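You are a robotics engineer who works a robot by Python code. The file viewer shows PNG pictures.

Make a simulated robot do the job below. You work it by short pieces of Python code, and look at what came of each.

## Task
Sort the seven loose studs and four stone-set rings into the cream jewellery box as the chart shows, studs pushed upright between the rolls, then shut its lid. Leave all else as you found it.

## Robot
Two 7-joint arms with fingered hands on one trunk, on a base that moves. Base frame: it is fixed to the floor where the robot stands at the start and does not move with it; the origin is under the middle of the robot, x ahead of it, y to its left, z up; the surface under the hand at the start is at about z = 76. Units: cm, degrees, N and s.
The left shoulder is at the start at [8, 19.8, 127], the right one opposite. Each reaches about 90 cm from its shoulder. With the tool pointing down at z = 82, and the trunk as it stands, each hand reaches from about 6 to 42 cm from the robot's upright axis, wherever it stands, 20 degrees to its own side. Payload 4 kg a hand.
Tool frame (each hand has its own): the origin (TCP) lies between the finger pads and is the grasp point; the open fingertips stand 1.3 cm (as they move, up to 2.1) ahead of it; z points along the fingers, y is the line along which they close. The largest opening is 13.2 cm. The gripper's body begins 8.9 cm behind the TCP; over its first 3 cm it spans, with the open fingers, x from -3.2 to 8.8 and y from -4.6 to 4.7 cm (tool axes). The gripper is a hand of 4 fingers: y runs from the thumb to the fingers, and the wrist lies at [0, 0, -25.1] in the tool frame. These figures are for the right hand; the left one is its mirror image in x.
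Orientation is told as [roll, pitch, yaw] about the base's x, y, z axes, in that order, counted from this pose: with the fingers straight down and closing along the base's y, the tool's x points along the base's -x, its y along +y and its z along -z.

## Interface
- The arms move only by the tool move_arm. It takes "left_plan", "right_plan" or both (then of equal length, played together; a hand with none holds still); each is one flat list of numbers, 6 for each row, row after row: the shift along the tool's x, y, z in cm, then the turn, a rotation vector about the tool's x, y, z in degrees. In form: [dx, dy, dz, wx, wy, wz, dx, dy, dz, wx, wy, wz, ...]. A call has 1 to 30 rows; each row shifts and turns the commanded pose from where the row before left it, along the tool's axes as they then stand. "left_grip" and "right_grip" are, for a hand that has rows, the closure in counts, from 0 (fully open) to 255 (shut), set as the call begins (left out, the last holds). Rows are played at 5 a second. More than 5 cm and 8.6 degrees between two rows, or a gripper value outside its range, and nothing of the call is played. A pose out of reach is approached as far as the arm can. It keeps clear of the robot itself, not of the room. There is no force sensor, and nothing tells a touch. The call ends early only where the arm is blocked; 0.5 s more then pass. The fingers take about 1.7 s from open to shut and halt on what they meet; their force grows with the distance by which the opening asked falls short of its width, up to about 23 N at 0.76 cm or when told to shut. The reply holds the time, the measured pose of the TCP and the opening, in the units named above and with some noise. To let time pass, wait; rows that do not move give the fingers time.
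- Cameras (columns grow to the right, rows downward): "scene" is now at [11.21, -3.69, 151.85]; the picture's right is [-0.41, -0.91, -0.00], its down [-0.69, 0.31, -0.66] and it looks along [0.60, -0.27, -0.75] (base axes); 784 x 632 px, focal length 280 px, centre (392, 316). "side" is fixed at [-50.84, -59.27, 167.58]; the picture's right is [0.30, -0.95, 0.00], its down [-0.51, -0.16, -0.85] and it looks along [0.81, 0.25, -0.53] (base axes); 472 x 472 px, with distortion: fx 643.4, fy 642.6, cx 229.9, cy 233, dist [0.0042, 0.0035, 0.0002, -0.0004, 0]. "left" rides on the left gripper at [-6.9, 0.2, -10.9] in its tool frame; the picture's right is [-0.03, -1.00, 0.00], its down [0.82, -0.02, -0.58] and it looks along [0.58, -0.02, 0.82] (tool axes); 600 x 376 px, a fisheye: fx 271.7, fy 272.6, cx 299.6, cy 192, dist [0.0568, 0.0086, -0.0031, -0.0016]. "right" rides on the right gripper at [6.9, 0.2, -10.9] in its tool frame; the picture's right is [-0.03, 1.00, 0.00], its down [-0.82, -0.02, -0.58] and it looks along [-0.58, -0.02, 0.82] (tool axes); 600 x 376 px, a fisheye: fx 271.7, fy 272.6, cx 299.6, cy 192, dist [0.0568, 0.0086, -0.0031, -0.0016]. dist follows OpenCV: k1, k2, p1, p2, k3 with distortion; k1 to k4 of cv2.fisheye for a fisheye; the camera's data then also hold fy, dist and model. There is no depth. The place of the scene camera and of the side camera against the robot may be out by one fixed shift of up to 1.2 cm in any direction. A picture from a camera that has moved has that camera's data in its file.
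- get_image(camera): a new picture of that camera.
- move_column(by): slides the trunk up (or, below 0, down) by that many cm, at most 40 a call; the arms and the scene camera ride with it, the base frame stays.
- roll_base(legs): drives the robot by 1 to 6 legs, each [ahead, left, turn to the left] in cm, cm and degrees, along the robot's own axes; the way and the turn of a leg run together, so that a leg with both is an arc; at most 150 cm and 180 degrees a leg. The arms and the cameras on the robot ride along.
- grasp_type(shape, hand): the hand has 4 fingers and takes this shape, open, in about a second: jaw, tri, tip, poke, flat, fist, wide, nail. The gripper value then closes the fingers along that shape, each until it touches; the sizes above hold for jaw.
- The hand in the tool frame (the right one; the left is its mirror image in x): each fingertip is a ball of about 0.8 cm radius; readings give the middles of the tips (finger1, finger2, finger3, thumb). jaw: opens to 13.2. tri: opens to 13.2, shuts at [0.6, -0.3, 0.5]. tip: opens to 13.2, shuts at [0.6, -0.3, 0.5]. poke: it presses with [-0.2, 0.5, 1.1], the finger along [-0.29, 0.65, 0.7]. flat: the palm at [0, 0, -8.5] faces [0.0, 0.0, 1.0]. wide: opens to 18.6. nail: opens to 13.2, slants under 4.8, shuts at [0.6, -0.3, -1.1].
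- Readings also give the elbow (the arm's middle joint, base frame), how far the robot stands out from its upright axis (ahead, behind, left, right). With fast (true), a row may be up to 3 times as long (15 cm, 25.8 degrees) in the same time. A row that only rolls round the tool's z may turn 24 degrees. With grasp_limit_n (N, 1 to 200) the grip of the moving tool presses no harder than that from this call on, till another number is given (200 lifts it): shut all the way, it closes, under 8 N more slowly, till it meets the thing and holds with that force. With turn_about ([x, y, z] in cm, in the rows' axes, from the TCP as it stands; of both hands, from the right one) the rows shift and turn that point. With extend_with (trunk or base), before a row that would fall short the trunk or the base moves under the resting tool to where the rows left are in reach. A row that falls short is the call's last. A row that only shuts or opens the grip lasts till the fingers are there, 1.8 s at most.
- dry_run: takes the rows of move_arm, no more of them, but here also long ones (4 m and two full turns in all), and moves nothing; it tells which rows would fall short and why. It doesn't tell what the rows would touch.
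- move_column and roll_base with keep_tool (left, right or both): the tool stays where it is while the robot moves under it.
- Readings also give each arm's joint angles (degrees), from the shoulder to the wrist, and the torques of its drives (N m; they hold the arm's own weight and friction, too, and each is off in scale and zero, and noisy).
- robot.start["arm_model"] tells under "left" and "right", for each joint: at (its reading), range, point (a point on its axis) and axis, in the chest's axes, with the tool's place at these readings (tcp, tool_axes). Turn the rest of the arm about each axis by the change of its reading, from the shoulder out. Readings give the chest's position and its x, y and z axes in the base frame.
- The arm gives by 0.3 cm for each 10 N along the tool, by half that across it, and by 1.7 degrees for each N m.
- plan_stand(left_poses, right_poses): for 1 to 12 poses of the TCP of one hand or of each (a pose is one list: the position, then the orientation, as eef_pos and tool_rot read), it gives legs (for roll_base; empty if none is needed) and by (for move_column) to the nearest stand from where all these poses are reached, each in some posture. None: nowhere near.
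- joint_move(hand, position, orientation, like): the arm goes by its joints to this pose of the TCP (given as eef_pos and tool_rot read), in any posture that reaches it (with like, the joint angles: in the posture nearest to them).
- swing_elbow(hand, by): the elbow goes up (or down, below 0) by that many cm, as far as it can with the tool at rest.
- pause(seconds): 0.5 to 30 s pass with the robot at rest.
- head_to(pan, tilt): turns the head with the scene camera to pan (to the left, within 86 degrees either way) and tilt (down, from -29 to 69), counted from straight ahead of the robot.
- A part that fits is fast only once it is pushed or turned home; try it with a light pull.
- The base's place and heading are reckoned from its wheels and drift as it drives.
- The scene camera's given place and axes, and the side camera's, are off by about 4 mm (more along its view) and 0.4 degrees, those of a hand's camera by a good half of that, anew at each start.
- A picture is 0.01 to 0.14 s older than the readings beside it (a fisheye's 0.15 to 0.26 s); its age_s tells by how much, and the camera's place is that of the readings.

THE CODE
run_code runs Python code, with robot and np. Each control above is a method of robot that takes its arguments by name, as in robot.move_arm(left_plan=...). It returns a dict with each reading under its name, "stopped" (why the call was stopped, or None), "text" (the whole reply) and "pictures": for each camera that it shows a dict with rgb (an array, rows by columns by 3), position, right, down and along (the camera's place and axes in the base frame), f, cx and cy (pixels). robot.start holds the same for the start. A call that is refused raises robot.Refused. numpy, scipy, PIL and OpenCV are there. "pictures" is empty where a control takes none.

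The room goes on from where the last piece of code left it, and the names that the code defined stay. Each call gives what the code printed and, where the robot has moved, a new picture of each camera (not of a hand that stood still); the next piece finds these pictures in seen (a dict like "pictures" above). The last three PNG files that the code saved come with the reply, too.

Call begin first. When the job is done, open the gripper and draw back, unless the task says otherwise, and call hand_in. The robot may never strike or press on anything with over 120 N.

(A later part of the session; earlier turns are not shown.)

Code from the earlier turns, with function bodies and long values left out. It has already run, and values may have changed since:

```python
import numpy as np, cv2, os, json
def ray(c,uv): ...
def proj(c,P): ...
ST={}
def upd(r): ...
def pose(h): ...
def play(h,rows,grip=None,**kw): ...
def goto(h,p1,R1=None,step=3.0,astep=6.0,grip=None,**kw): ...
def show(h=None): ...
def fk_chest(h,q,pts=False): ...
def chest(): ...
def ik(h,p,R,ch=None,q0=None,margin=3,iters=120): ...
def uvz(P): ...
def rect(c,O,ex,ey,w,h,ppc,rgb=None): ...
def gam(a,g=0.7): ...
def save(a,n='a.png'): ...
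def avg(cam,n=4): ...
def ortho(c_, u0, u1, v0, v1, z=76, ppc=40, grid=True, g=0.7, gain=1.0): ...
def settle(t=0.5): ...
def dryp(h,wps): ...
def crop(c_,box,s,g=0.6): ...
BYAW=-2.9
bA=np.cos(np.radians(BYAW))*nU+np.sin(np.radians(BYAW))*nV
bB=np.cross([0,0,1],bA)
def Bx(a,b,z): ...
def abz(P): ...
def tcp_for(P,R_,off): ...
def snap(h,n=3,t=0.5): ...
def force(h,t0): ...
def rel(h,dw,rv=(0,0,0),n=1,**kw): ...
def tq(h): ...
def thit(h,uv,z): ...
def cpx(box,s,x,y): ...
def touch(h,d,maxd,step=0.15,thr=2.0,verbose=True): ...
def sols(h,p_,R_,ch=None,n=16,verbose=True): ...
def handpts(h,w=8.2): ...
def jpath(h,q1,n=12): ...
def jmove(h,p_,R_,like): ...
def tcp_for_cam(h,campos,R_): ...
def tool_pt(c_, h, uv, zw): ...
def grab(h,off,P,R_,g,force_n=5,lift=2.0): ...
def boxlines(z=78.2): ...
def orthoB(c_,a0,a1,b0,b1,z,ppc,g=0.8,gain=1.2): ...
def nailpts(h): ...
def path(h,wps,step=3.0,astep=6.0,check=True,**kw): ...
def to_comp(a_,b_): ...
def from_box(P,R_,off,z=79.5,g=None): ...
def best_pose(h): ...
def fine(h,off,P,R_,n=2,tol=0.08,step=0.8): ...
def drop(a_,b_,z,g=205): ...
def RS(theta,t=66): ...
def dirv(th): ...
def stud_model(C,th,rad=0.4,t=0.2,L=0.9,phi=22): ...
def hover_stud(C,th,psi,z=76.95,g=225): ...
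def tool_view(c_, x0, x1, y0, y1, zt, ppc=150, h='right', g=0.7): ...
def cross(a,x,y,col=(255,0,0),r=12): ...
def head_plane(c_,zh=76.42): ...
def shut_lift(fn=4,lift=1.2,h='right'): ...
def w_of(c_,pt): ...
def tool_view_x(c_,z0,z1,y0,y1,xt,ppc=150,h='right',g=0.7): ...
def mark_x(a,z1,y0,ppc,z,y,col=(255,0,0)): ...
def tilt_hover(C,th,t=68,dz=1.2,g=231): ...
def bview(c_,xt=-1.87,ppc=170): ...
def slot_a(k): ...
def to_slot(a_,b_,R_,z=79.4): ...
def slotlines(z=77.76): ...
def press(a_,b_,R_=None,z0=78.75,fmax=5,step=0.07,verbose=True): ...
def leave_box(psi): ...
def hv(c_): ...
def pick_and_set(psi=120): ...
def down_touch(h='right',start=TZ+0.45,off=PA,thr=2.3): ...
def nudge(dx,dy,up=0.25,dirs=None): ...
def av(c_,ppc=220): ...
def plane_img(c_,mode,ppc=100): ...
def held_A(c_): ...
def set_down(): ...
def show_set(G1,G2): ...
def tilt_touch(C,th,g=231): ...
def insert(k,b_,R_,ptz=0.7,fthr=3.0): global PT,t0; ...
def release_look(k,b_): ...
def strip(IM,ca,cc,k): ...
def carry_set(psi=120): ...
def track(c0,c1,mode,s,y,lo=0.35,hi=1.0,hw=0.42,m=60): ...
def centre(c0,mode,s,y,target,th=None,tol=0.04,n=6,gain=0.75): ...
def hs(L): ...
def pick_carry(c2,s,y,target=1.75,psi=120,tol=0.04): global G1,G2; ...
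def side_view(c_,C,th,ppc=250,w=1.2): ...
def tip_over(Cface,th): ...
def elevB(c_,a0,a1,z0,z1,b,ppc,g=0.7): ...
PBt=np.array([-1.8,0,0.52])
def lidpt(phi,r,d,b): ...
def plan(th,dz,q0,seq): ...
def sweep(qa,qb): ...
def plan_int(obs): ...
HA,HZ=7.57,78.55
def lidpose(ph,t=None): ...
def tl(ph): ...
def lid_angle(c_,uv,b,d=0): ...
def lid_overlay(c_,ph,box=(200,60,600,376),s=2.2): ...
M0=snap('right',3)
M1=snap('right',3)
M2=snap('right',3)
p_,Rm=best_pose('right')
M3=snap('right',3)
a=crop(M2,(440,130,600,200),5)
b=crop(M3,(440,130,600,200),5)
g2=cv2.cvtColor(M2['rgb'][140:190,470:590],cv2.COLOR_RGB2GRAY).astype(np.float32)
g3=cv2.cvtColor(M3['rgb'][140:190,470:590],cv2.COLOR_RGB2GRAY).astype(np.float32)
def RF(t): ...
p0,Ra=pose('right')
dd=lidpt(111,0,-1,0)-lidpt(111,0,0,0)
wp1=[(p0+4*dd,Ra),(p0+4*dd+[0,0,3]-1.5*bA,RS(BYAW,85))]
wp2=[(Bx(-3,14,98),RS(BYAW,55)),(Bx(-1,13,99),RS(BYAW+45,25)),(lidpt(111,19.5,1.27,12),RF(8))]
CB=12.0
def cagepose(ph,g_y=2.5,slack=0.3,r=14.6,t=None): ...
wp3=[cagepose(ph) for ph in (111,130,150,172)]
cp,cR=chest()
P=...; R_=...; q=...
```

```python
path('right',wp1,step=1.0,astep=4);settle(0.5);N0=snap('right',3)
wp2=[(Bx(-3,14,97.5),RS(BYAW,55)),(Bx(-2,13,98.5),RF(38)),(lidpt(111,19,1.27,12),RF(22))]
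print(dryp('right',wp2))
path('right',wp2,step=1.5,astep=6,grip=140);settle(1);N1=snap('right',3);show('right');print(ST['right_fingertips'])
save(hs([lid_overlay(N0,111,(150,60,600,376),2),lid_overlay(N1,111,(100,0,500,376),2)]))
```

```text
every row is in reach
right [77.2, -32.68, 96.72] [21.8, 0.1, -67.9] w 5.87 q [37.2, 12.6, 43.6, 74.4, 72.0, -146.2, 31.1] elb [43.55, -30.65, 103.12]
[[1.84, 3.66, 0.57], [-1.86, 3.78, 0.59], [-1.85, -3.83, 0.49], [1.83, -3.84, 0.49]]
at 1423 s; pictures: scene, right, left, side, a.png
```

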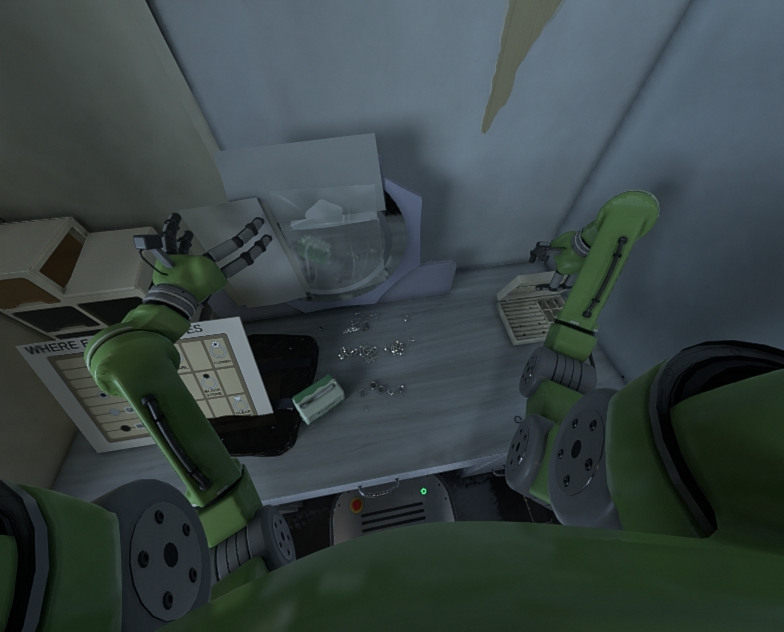

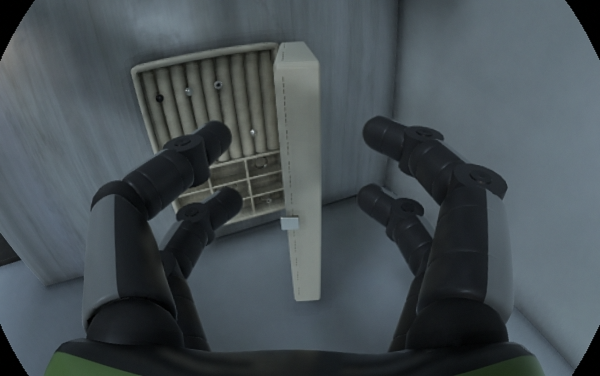

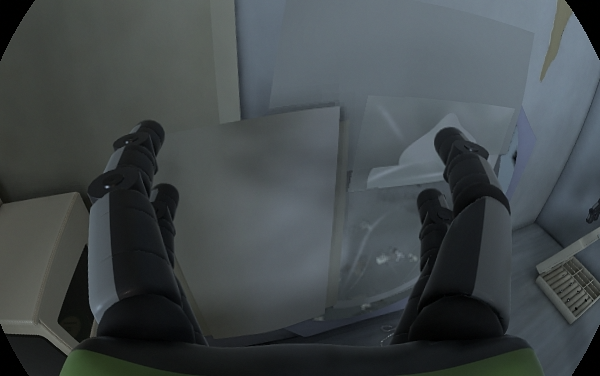

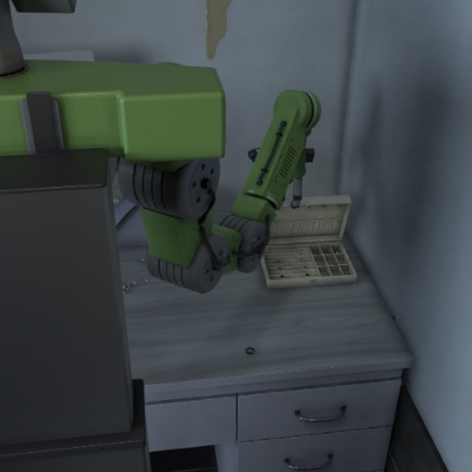

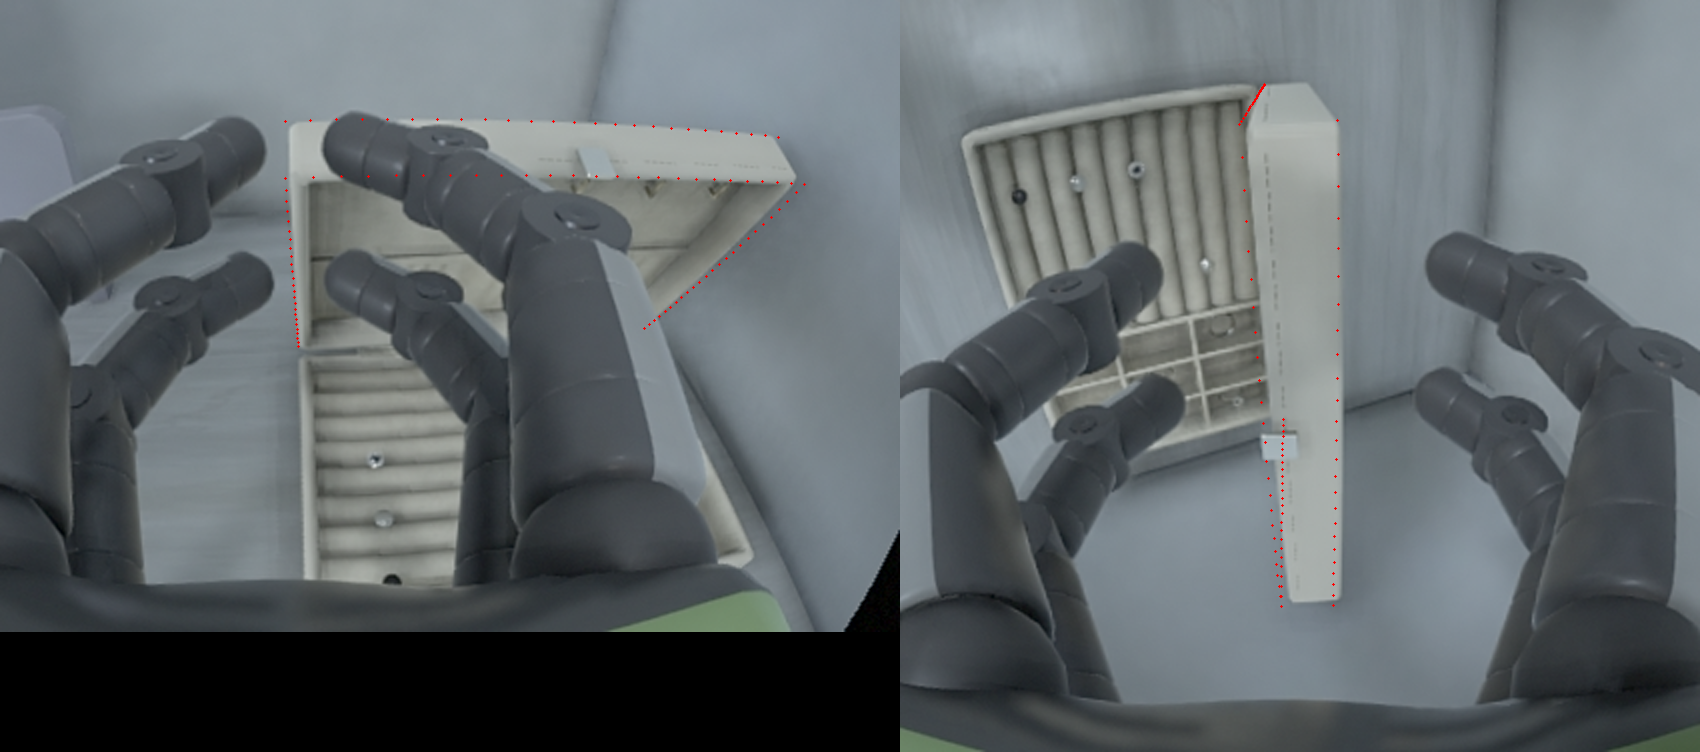

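```python
path('right',[(lidpt(110.5,15.0,1.27,12),RF(22))],step=0.7);settle()
play('right',[[0]*6],grip=185,grasp_limit_n=4);settle(1);print(ST['right_fingertips']);gy=np.abs(np.array(ST['right_fingertips'])[:,1]).mean()
N2=snap('right',3)
def cg(ph,r=14.5): return cagepose(ph,gy,0.3,r,np.interp(ph,[111,172],[22,62]))
IL=[lid_overlay(N2,110.5,(170,0,430,300),2.2)]
for p0_,p1_ in ((110,125),(125,140)):
    path('right',[cg(ph) for ph in np.arange(p0_+2.5,p1_+0.1,2.5)],step=1,astep=3);settle(1);c_=snap('right',3);IL.append(lid_overlay(c_,p1_,(170,0,430,300),2.2))
    print(p1_,abz(best_pose('right')[0]),abz(cg(p1_)[0]),ST['right_fingertips'])
show('right');save(hs(IL))
```

```text
[[1.77, 2.65, 0.55], [-1.73, 2.61, 0.53], [-1.8, -2.58, 0.49], [1.92, -2.6, 0.65]]
125 [ 0.29 12.15 91.61] [ 0.32 12.   91.59] [[1.77, 2.65, 0.55], [-1.73, 2.61, 0.53], [-1.8, -2.58, 0.49], [1.92, -2.6, 0.65]]
140 [-2.51 12.06 89.15] [-2.62 12.   89.13] [[1.77, 2.65, 0.55], [-1.73, 2.61, 0.53], [-1.8, -2.58, 0.49], [1.92, -2.6, 0.65]]
right [73.11, -34.43, 89.13] [41.3, 0.0, -68.0] w 3.48 q [47.6, -5.2, 28.4, 98.7, 63.1, -109.6, -1.6] elb [32.12, -29.9, 95.14]
at 1435 s; pictures: scene, right, left, side, a.png
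```

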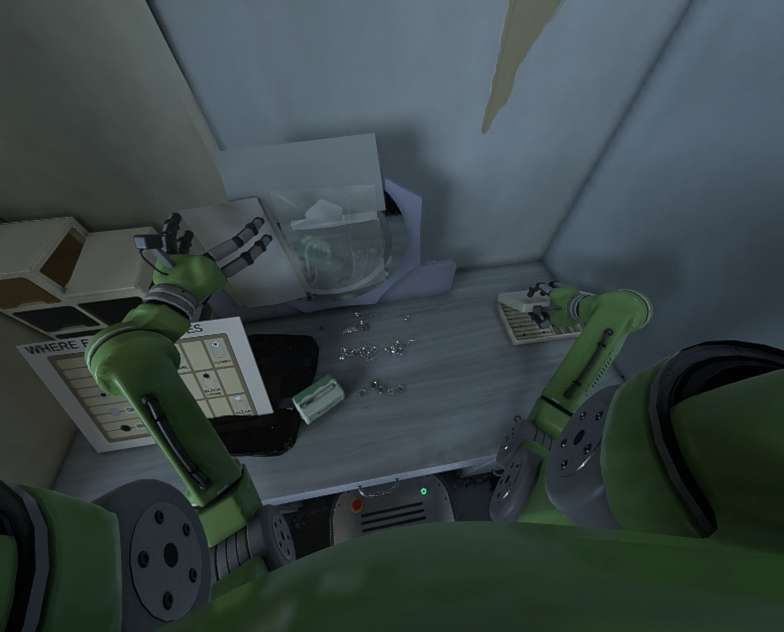

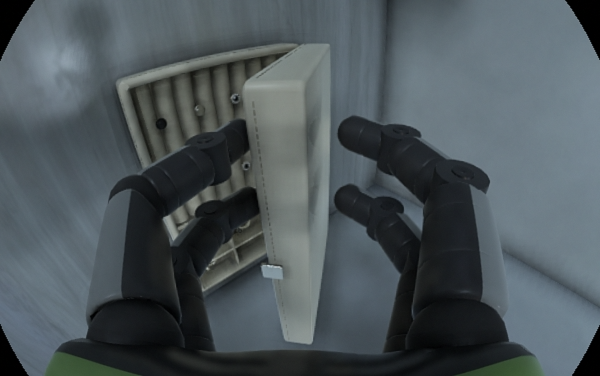

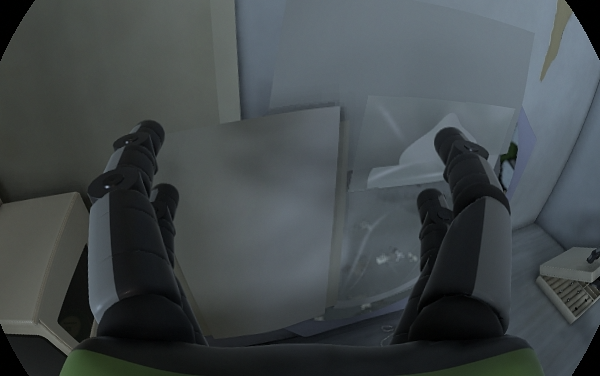

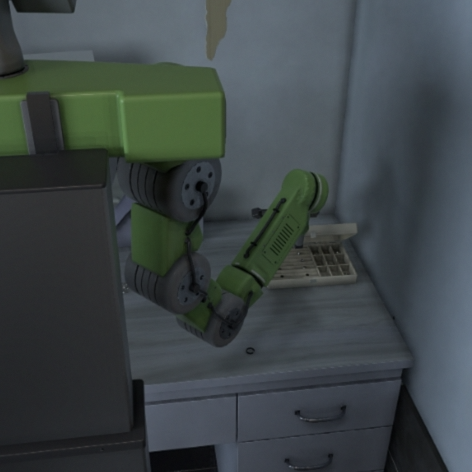

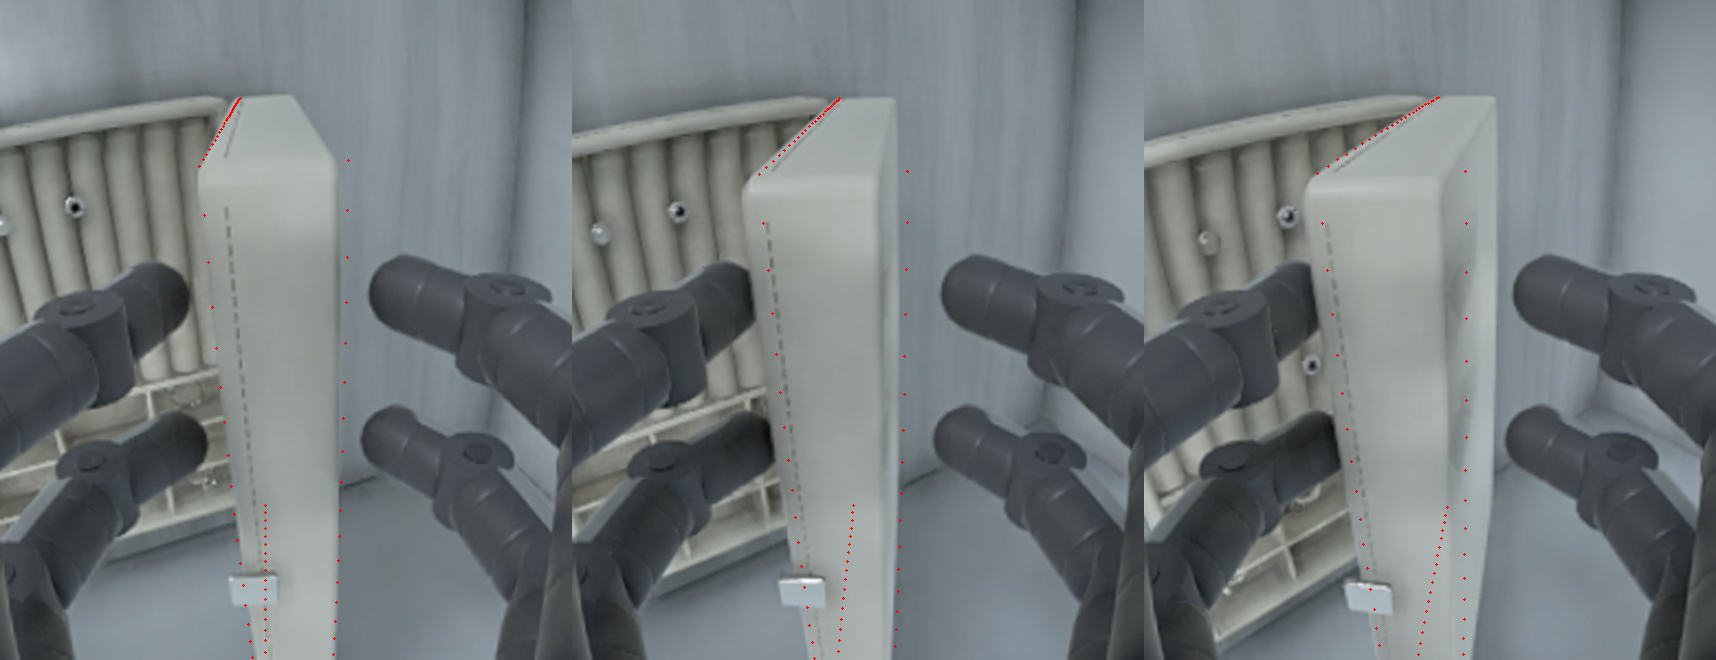

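```python
IL=[]
for p0_,p1_ in ((140,155),(155,170)):
    path('right',[cg(ph,14.6) for ph in np.arange(p0_+2.5,p1_+0.1,2.5)],step=1,astep=3);settle(1);c_=snap('right',3);IL.append(lid_overlay(c_,p1_+1.2,(130,0,430,300),2.6))
    print(p1_,abz(best_pose('right')[0]),abz(cg(p1_,14.6)[0]),ST['right_fingertips'])
PL=np.array([0,-gy,0.52]);p_,Rm=best_pose('right');print(abz(p_+Rm@PL),abz(p_+Rm@(PL*[1,-1,1])))
show('right');save(hs(IL))
```

```text
155 [-4.93 11.85 86.05] [-4.88 12.   86.08] [[1.77, 2.65, 0.55], [-1.73, 2.61, 0.53], [-1.8, -2.58, 0.49], [1.74, -2.65, 0.52]]
170 [-6.24 12.06 82.41] [-6.17 12.   82.53] [[1.77, 2.65, 0.55], [-1.73, 2.61, 0.53], [-1.8, -2.58, 0.49], [1.73, -2.6, 0.51]]
[-7.07 12.06 79.88] [-4.51 12.05 84.43]
right [69.71, -35.77, 82.42] [60.6, 0.0, -68.0] w 3.62 q [59.6, -13.7, 14.4, 99.9, 74.9, -80.2, -40.0] elb [24.29, -26.64, 92.66]
at 1441 s; pictures: scene, right, side, a.png
```

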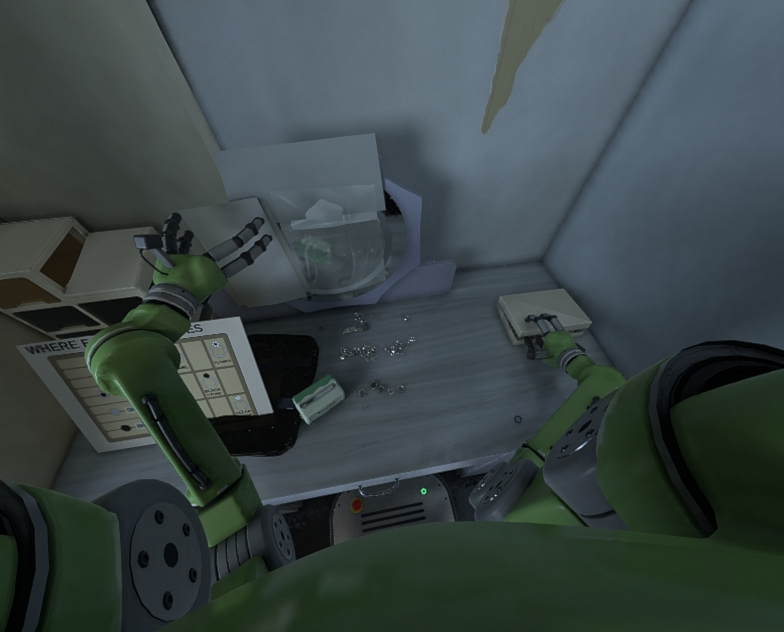

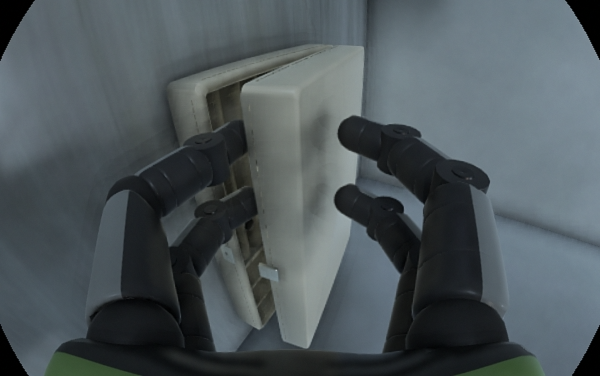

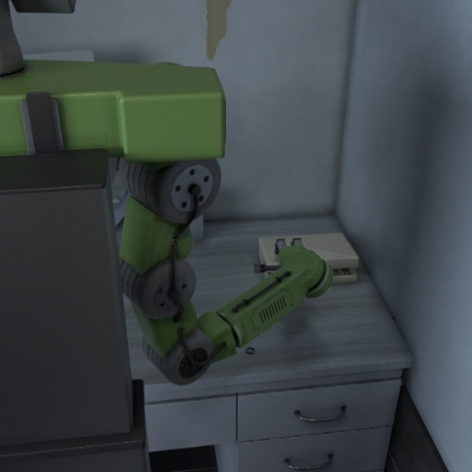

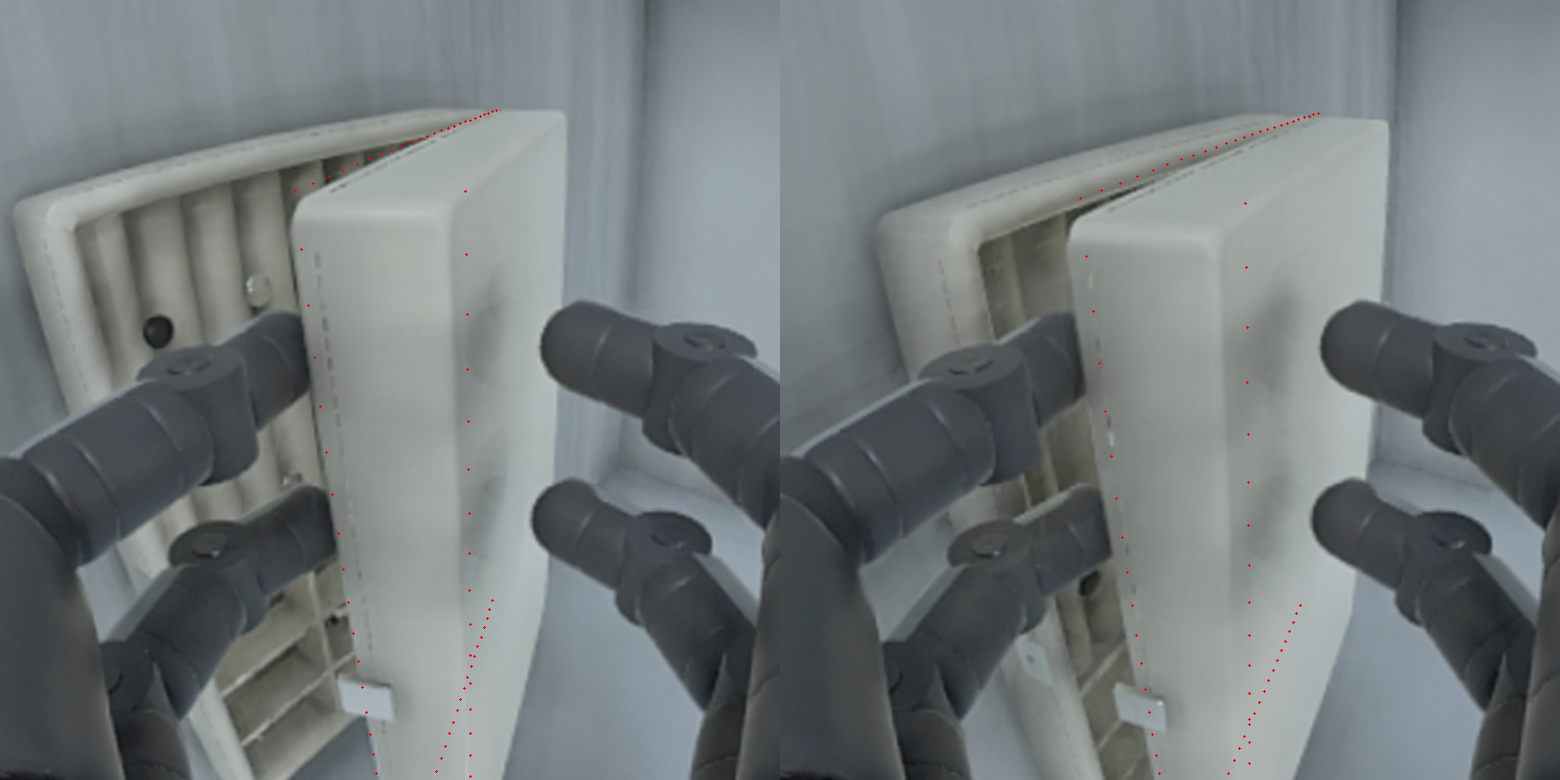

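```python
R_=RF(62);IL=[];t0=tq('right')
for a_,z_ in ((-7.45,79.68),(-7.8,79.5),(-8.1,79.25),(-8.35,79.0),(-8.6,78.85),(-9.2,78.8)):
    goto('right',tcp_for(Bx(a_,12,z_),R_,PL),R_,step=0.15);settle(0.6);c_=snap('right',2);p_,Rm=best_pose('right');F=force('right',t0)
    print(abz(p_+Rm@PL),np.round([F@bA,F@bB,F[2]],1));IL.append(crop(c_,(150,30,380,300),2.2))
save(np.vstack([hs(IL[:3]),hs(IL[3:])]))
```

```text
[-7.31 12.09 79.7 ] [-0.1 -0.4  0.3]
[-8.   11.75 79.39] [-0.3 -0.5  0.3]
[-8.03 11.98 79.35] [ 0.2 -0.9  0.1]
[-8.35 12.   79.06] [ 2.3 -1.6  2.9]
[-8.58 12.18 78.72] [ 0.  -0.8  1.3]
[-9.13 11.79 78.9 ] [ 0.2 -1.1  0.9]
at 1456 s; pictures: scene, right, side, a.png
```

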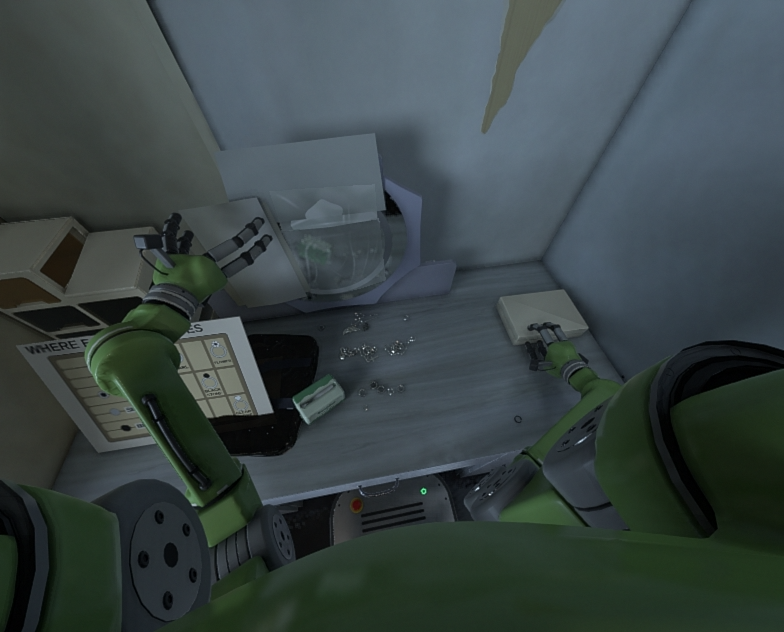

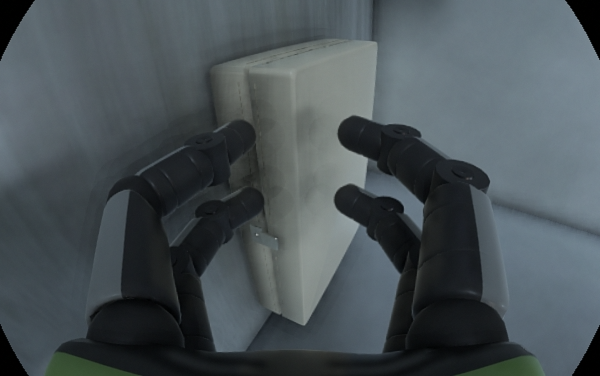

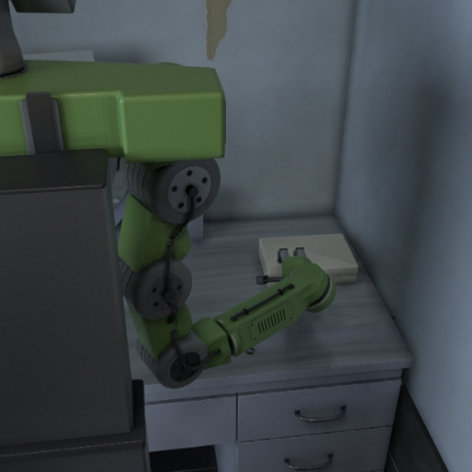

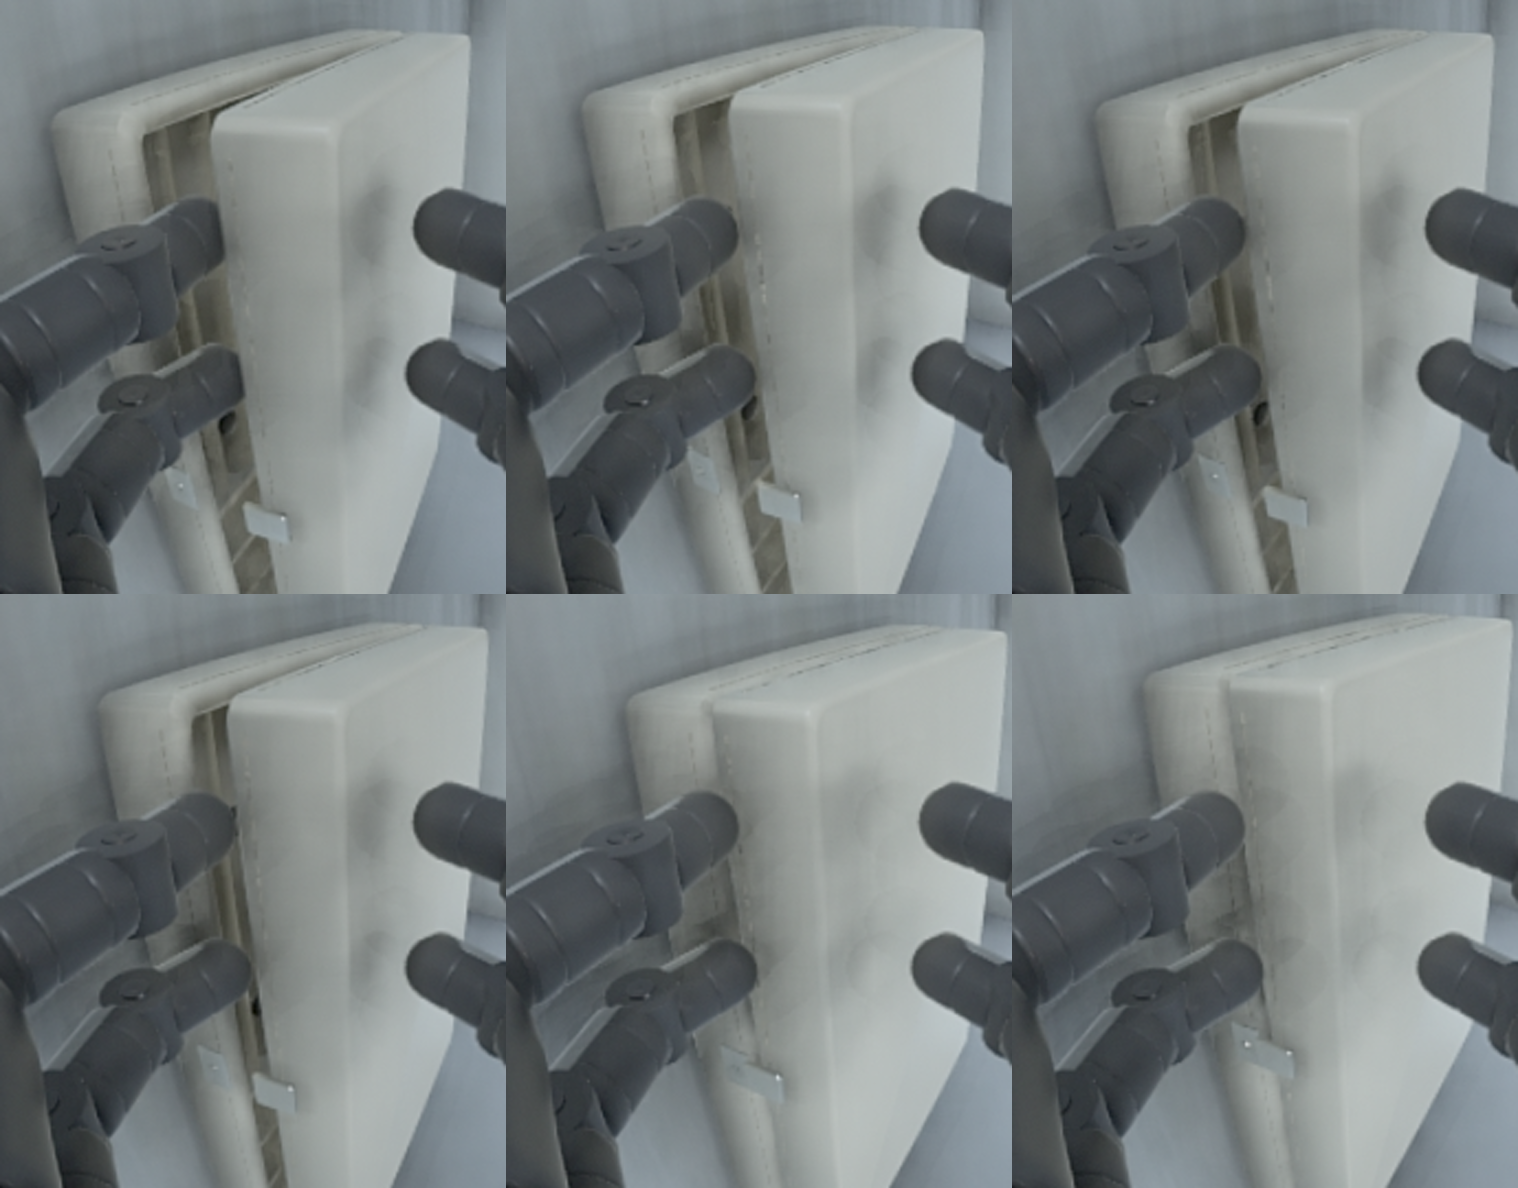

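```python
Q0=snap('right',4)
p0,Ra=pose('right');R_=RF(42);PC=np.array([0,-0.4,0.52])
wp=[(p0-1.0*bA+[0,0,0.3],Ra),(p0-1.0*bA+[0,0,5],RF(55)),(tcp_for(Bx(-6.0,7.5,83.5),R_,PC),R_)]
print(dryp('right',wp))
path('right',wp,step=1.2,astep=5);play('right',[[0]*6],grip=255,grasp_limit_n=10);settle(1)
print(abz(fine('right',PC,Bx(-6.0,7.5,82.5),R_)))
rel('right',[0,0,-0.1]);settle();t0=tq('right');log=[];Q1=snap('right',3)
for i in range(14):
    rel('right',[0,0,-0.13]);settle();F=force('right',t0);p_,Rm=best_pose('right');log.append(((p_+Rm@PC)[2],F[2]))
    if F[2]>8: break
print(' '.join('%.2f:%.1f'%x for x in log));Q2=snap('right',3)
rel('right',[0,0,2.0],n=4);settle()
save(hs([crop(Q1,(150,0,450,376),2.2),crop(Q2,(150,0,450,376),2.2)]))
```

```text
every row is in reach
[-6.11  7.49 82.47]
82.11:-0.2 82.08:0.6 81.83:0.7 81.80:1.5 81.74:4.0 81.71:5.1 81.71:8.7
at 1473 s; pictures: scene, right, side, a.png
```

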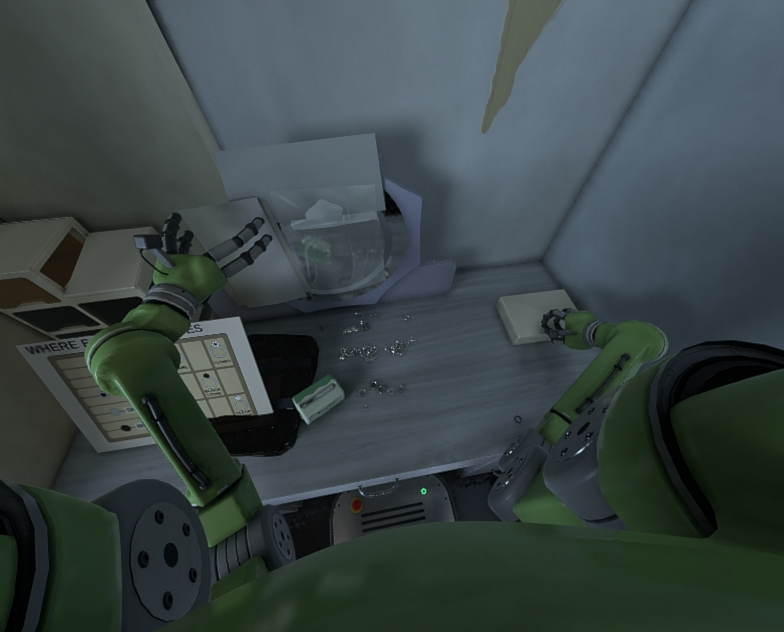

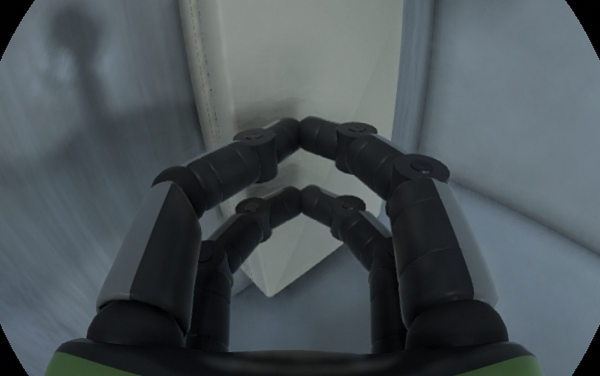

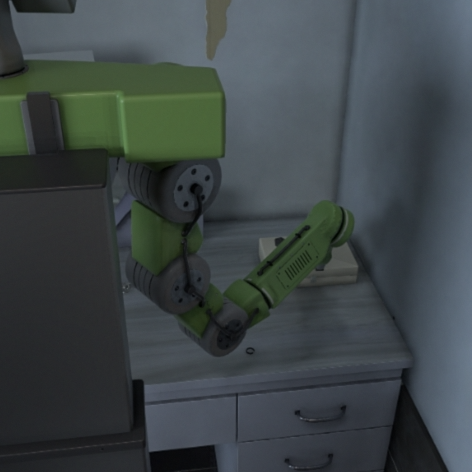

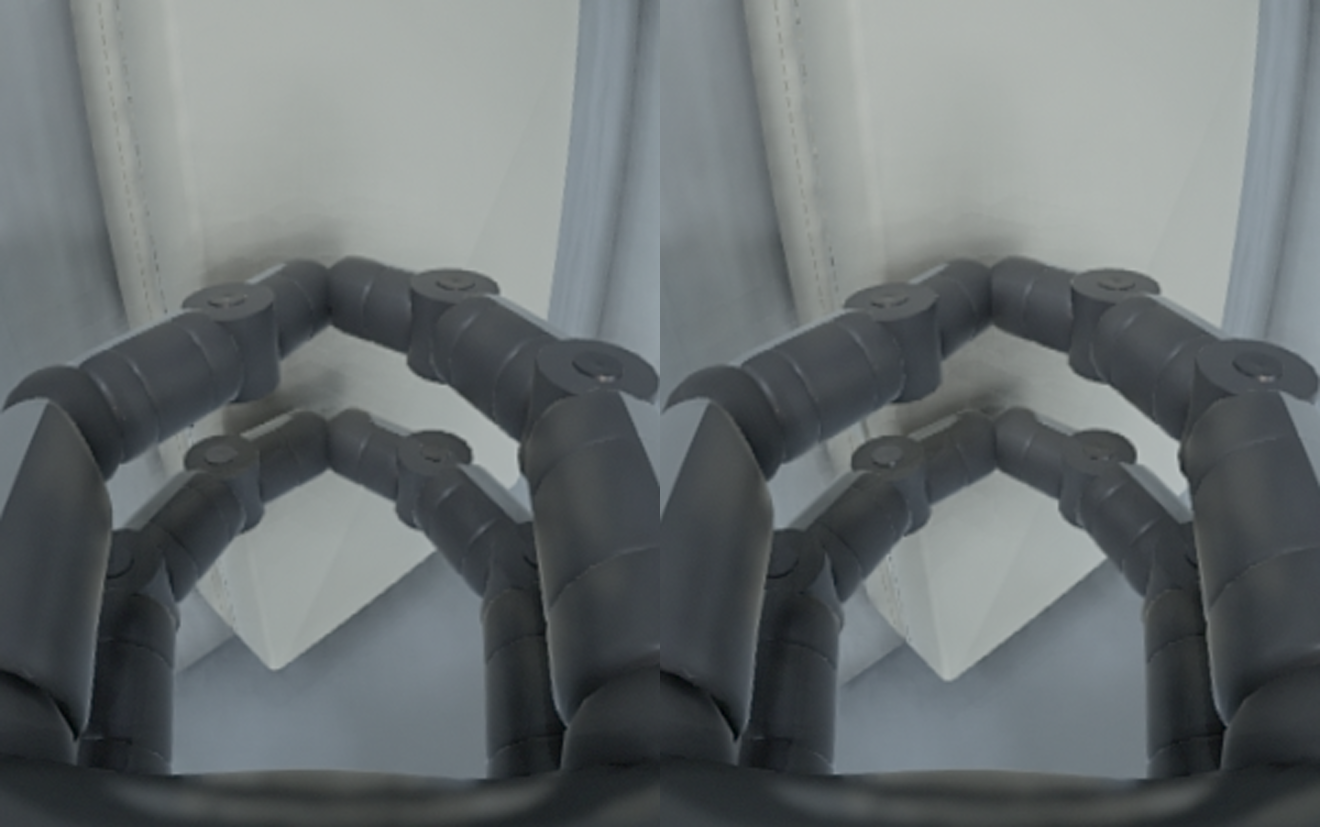

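```python
p0,Ra=pose('right')
wp=[(p0+[0,0,2],Ra),(Bx(-10,17,86),RF(60)),(Bx(-11,19,83.5),RF(66))]
print(dryp('right',wp));path('right',wp,step=1.5,astep=5,grip=150);settle(1);Z1=snap('right',6);show('right');print(abz(Z1['position']))
def elevF(c_,b0,b1,z0,z1,a,ppc,g=0.7): return gam(rect(c_,Bx(a,b1,z1),-bB,np.array([0,0,-1.]),b1-b0,z1-z0,ppc),g)
save(hs([crop(Z1,(150,0,450,376),2.4)]))
save(np.vstack([elevB(Z1,-10,14,75,82,16.3,55),elevF(Z1,-6,18,75,82,-7.5,55)]),'b.png')
```

```text
every row is in reach
right [62.6, -31.06, 83.36] [66.2, 0.0, -68.0] w 5.47 q [62.8, -29.4, 14.0, 111.3, 82.5, -77.5, -49.5] elb [17.25, -20.62, 93.94]
[-20.67  25.72  87.96]
at 1478 s; pictures: scene, right, side, a.png, b.png
```

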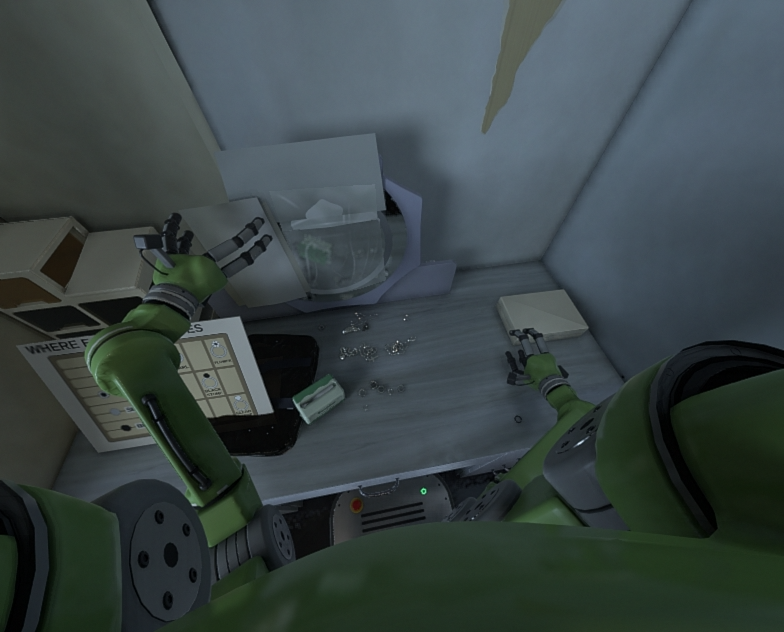

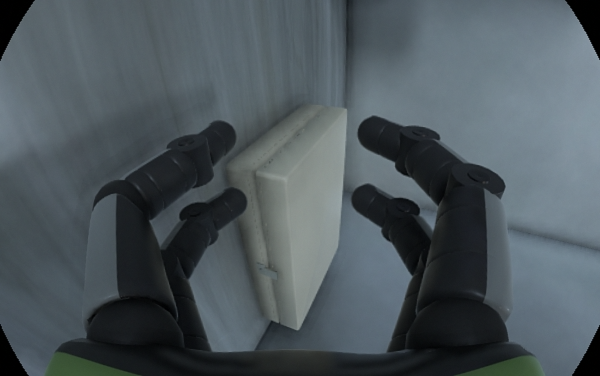

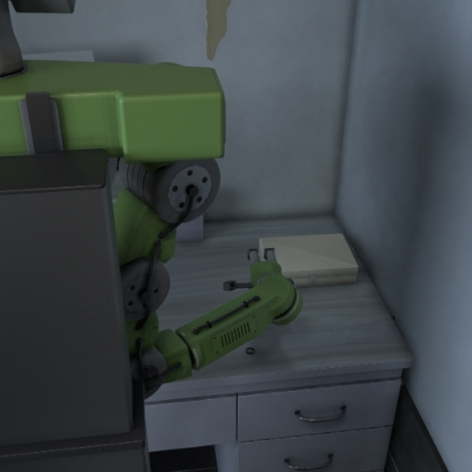

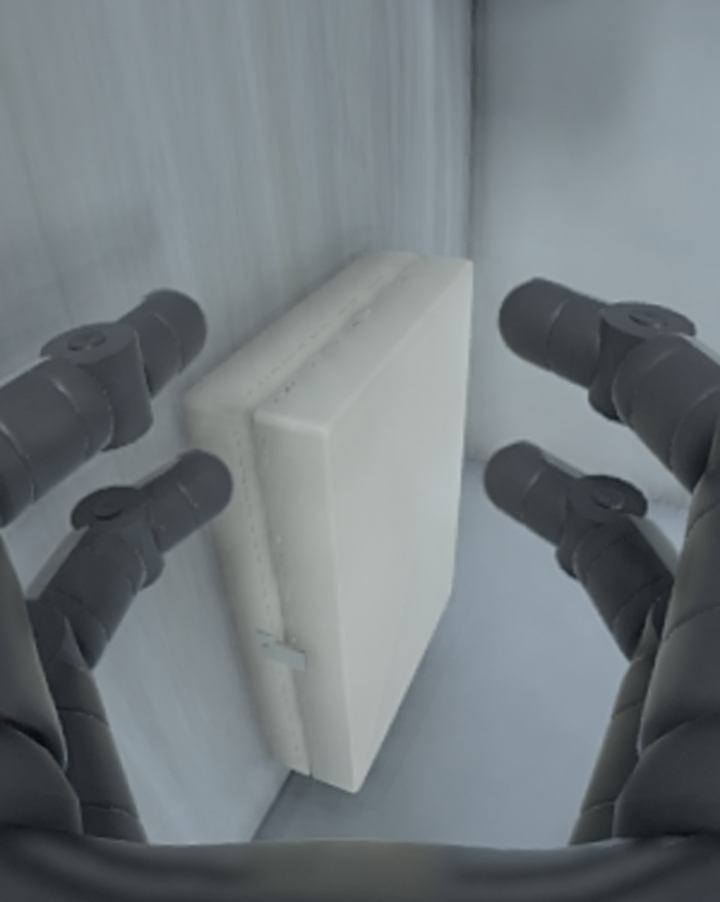

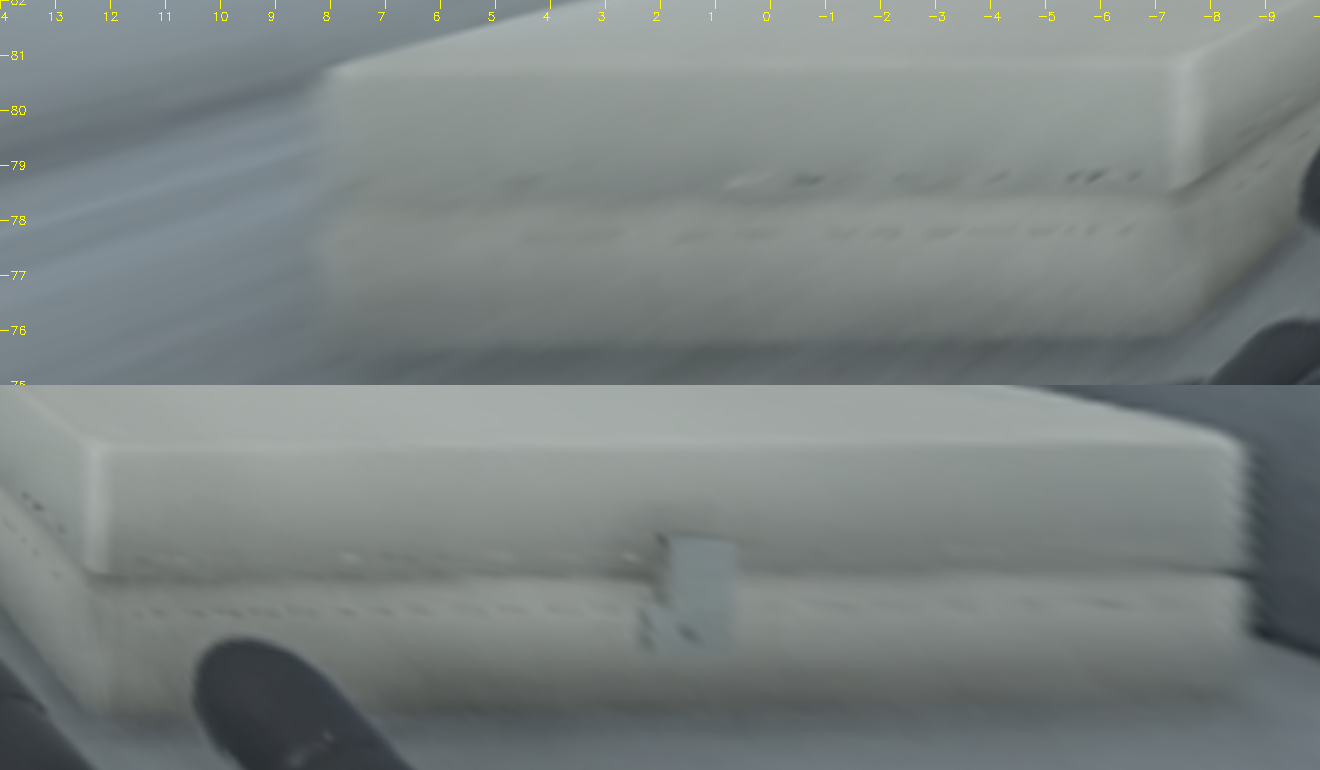

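```python
p0,Ra=pose('right')
path('right',[(Bx(-9,16,91),RF(64))],step=2)
r=upd(robot.move_column(by=10));print(r['stopped'])
play('right',[[0]*6],grip=0,grasp_limit_n=200);settle(1.5);show('right');show('left')
S2=avg('scene',5);Sd2=avg('side',4);S0=robot.start['pictures']['scene']
save(np.vstack([ortho(S2,18,80,-84,15,76,13),ortho(S0,18,80,-84,15,76,13)]))
```

```text
None
right [65.51, -33.39, 101.03] [64.2, -0.1, -68.1] w 13.14 q [61.7, -25.5, 23.3, 114.9, 79.3, -89.1, -28.9] elb [20.76, -23.88, 103.59]
left [50.0, 31.74, 128.19] [-142.7, -89.9, 152.6] w 13.11 q [21.8, -41.2, 69.8, 104.4, 64.6, -63.1, 74.5] elb [7.84, 9.8, 110.01]
at 1485 s; pictures: scene, right, left, side, a.png
```

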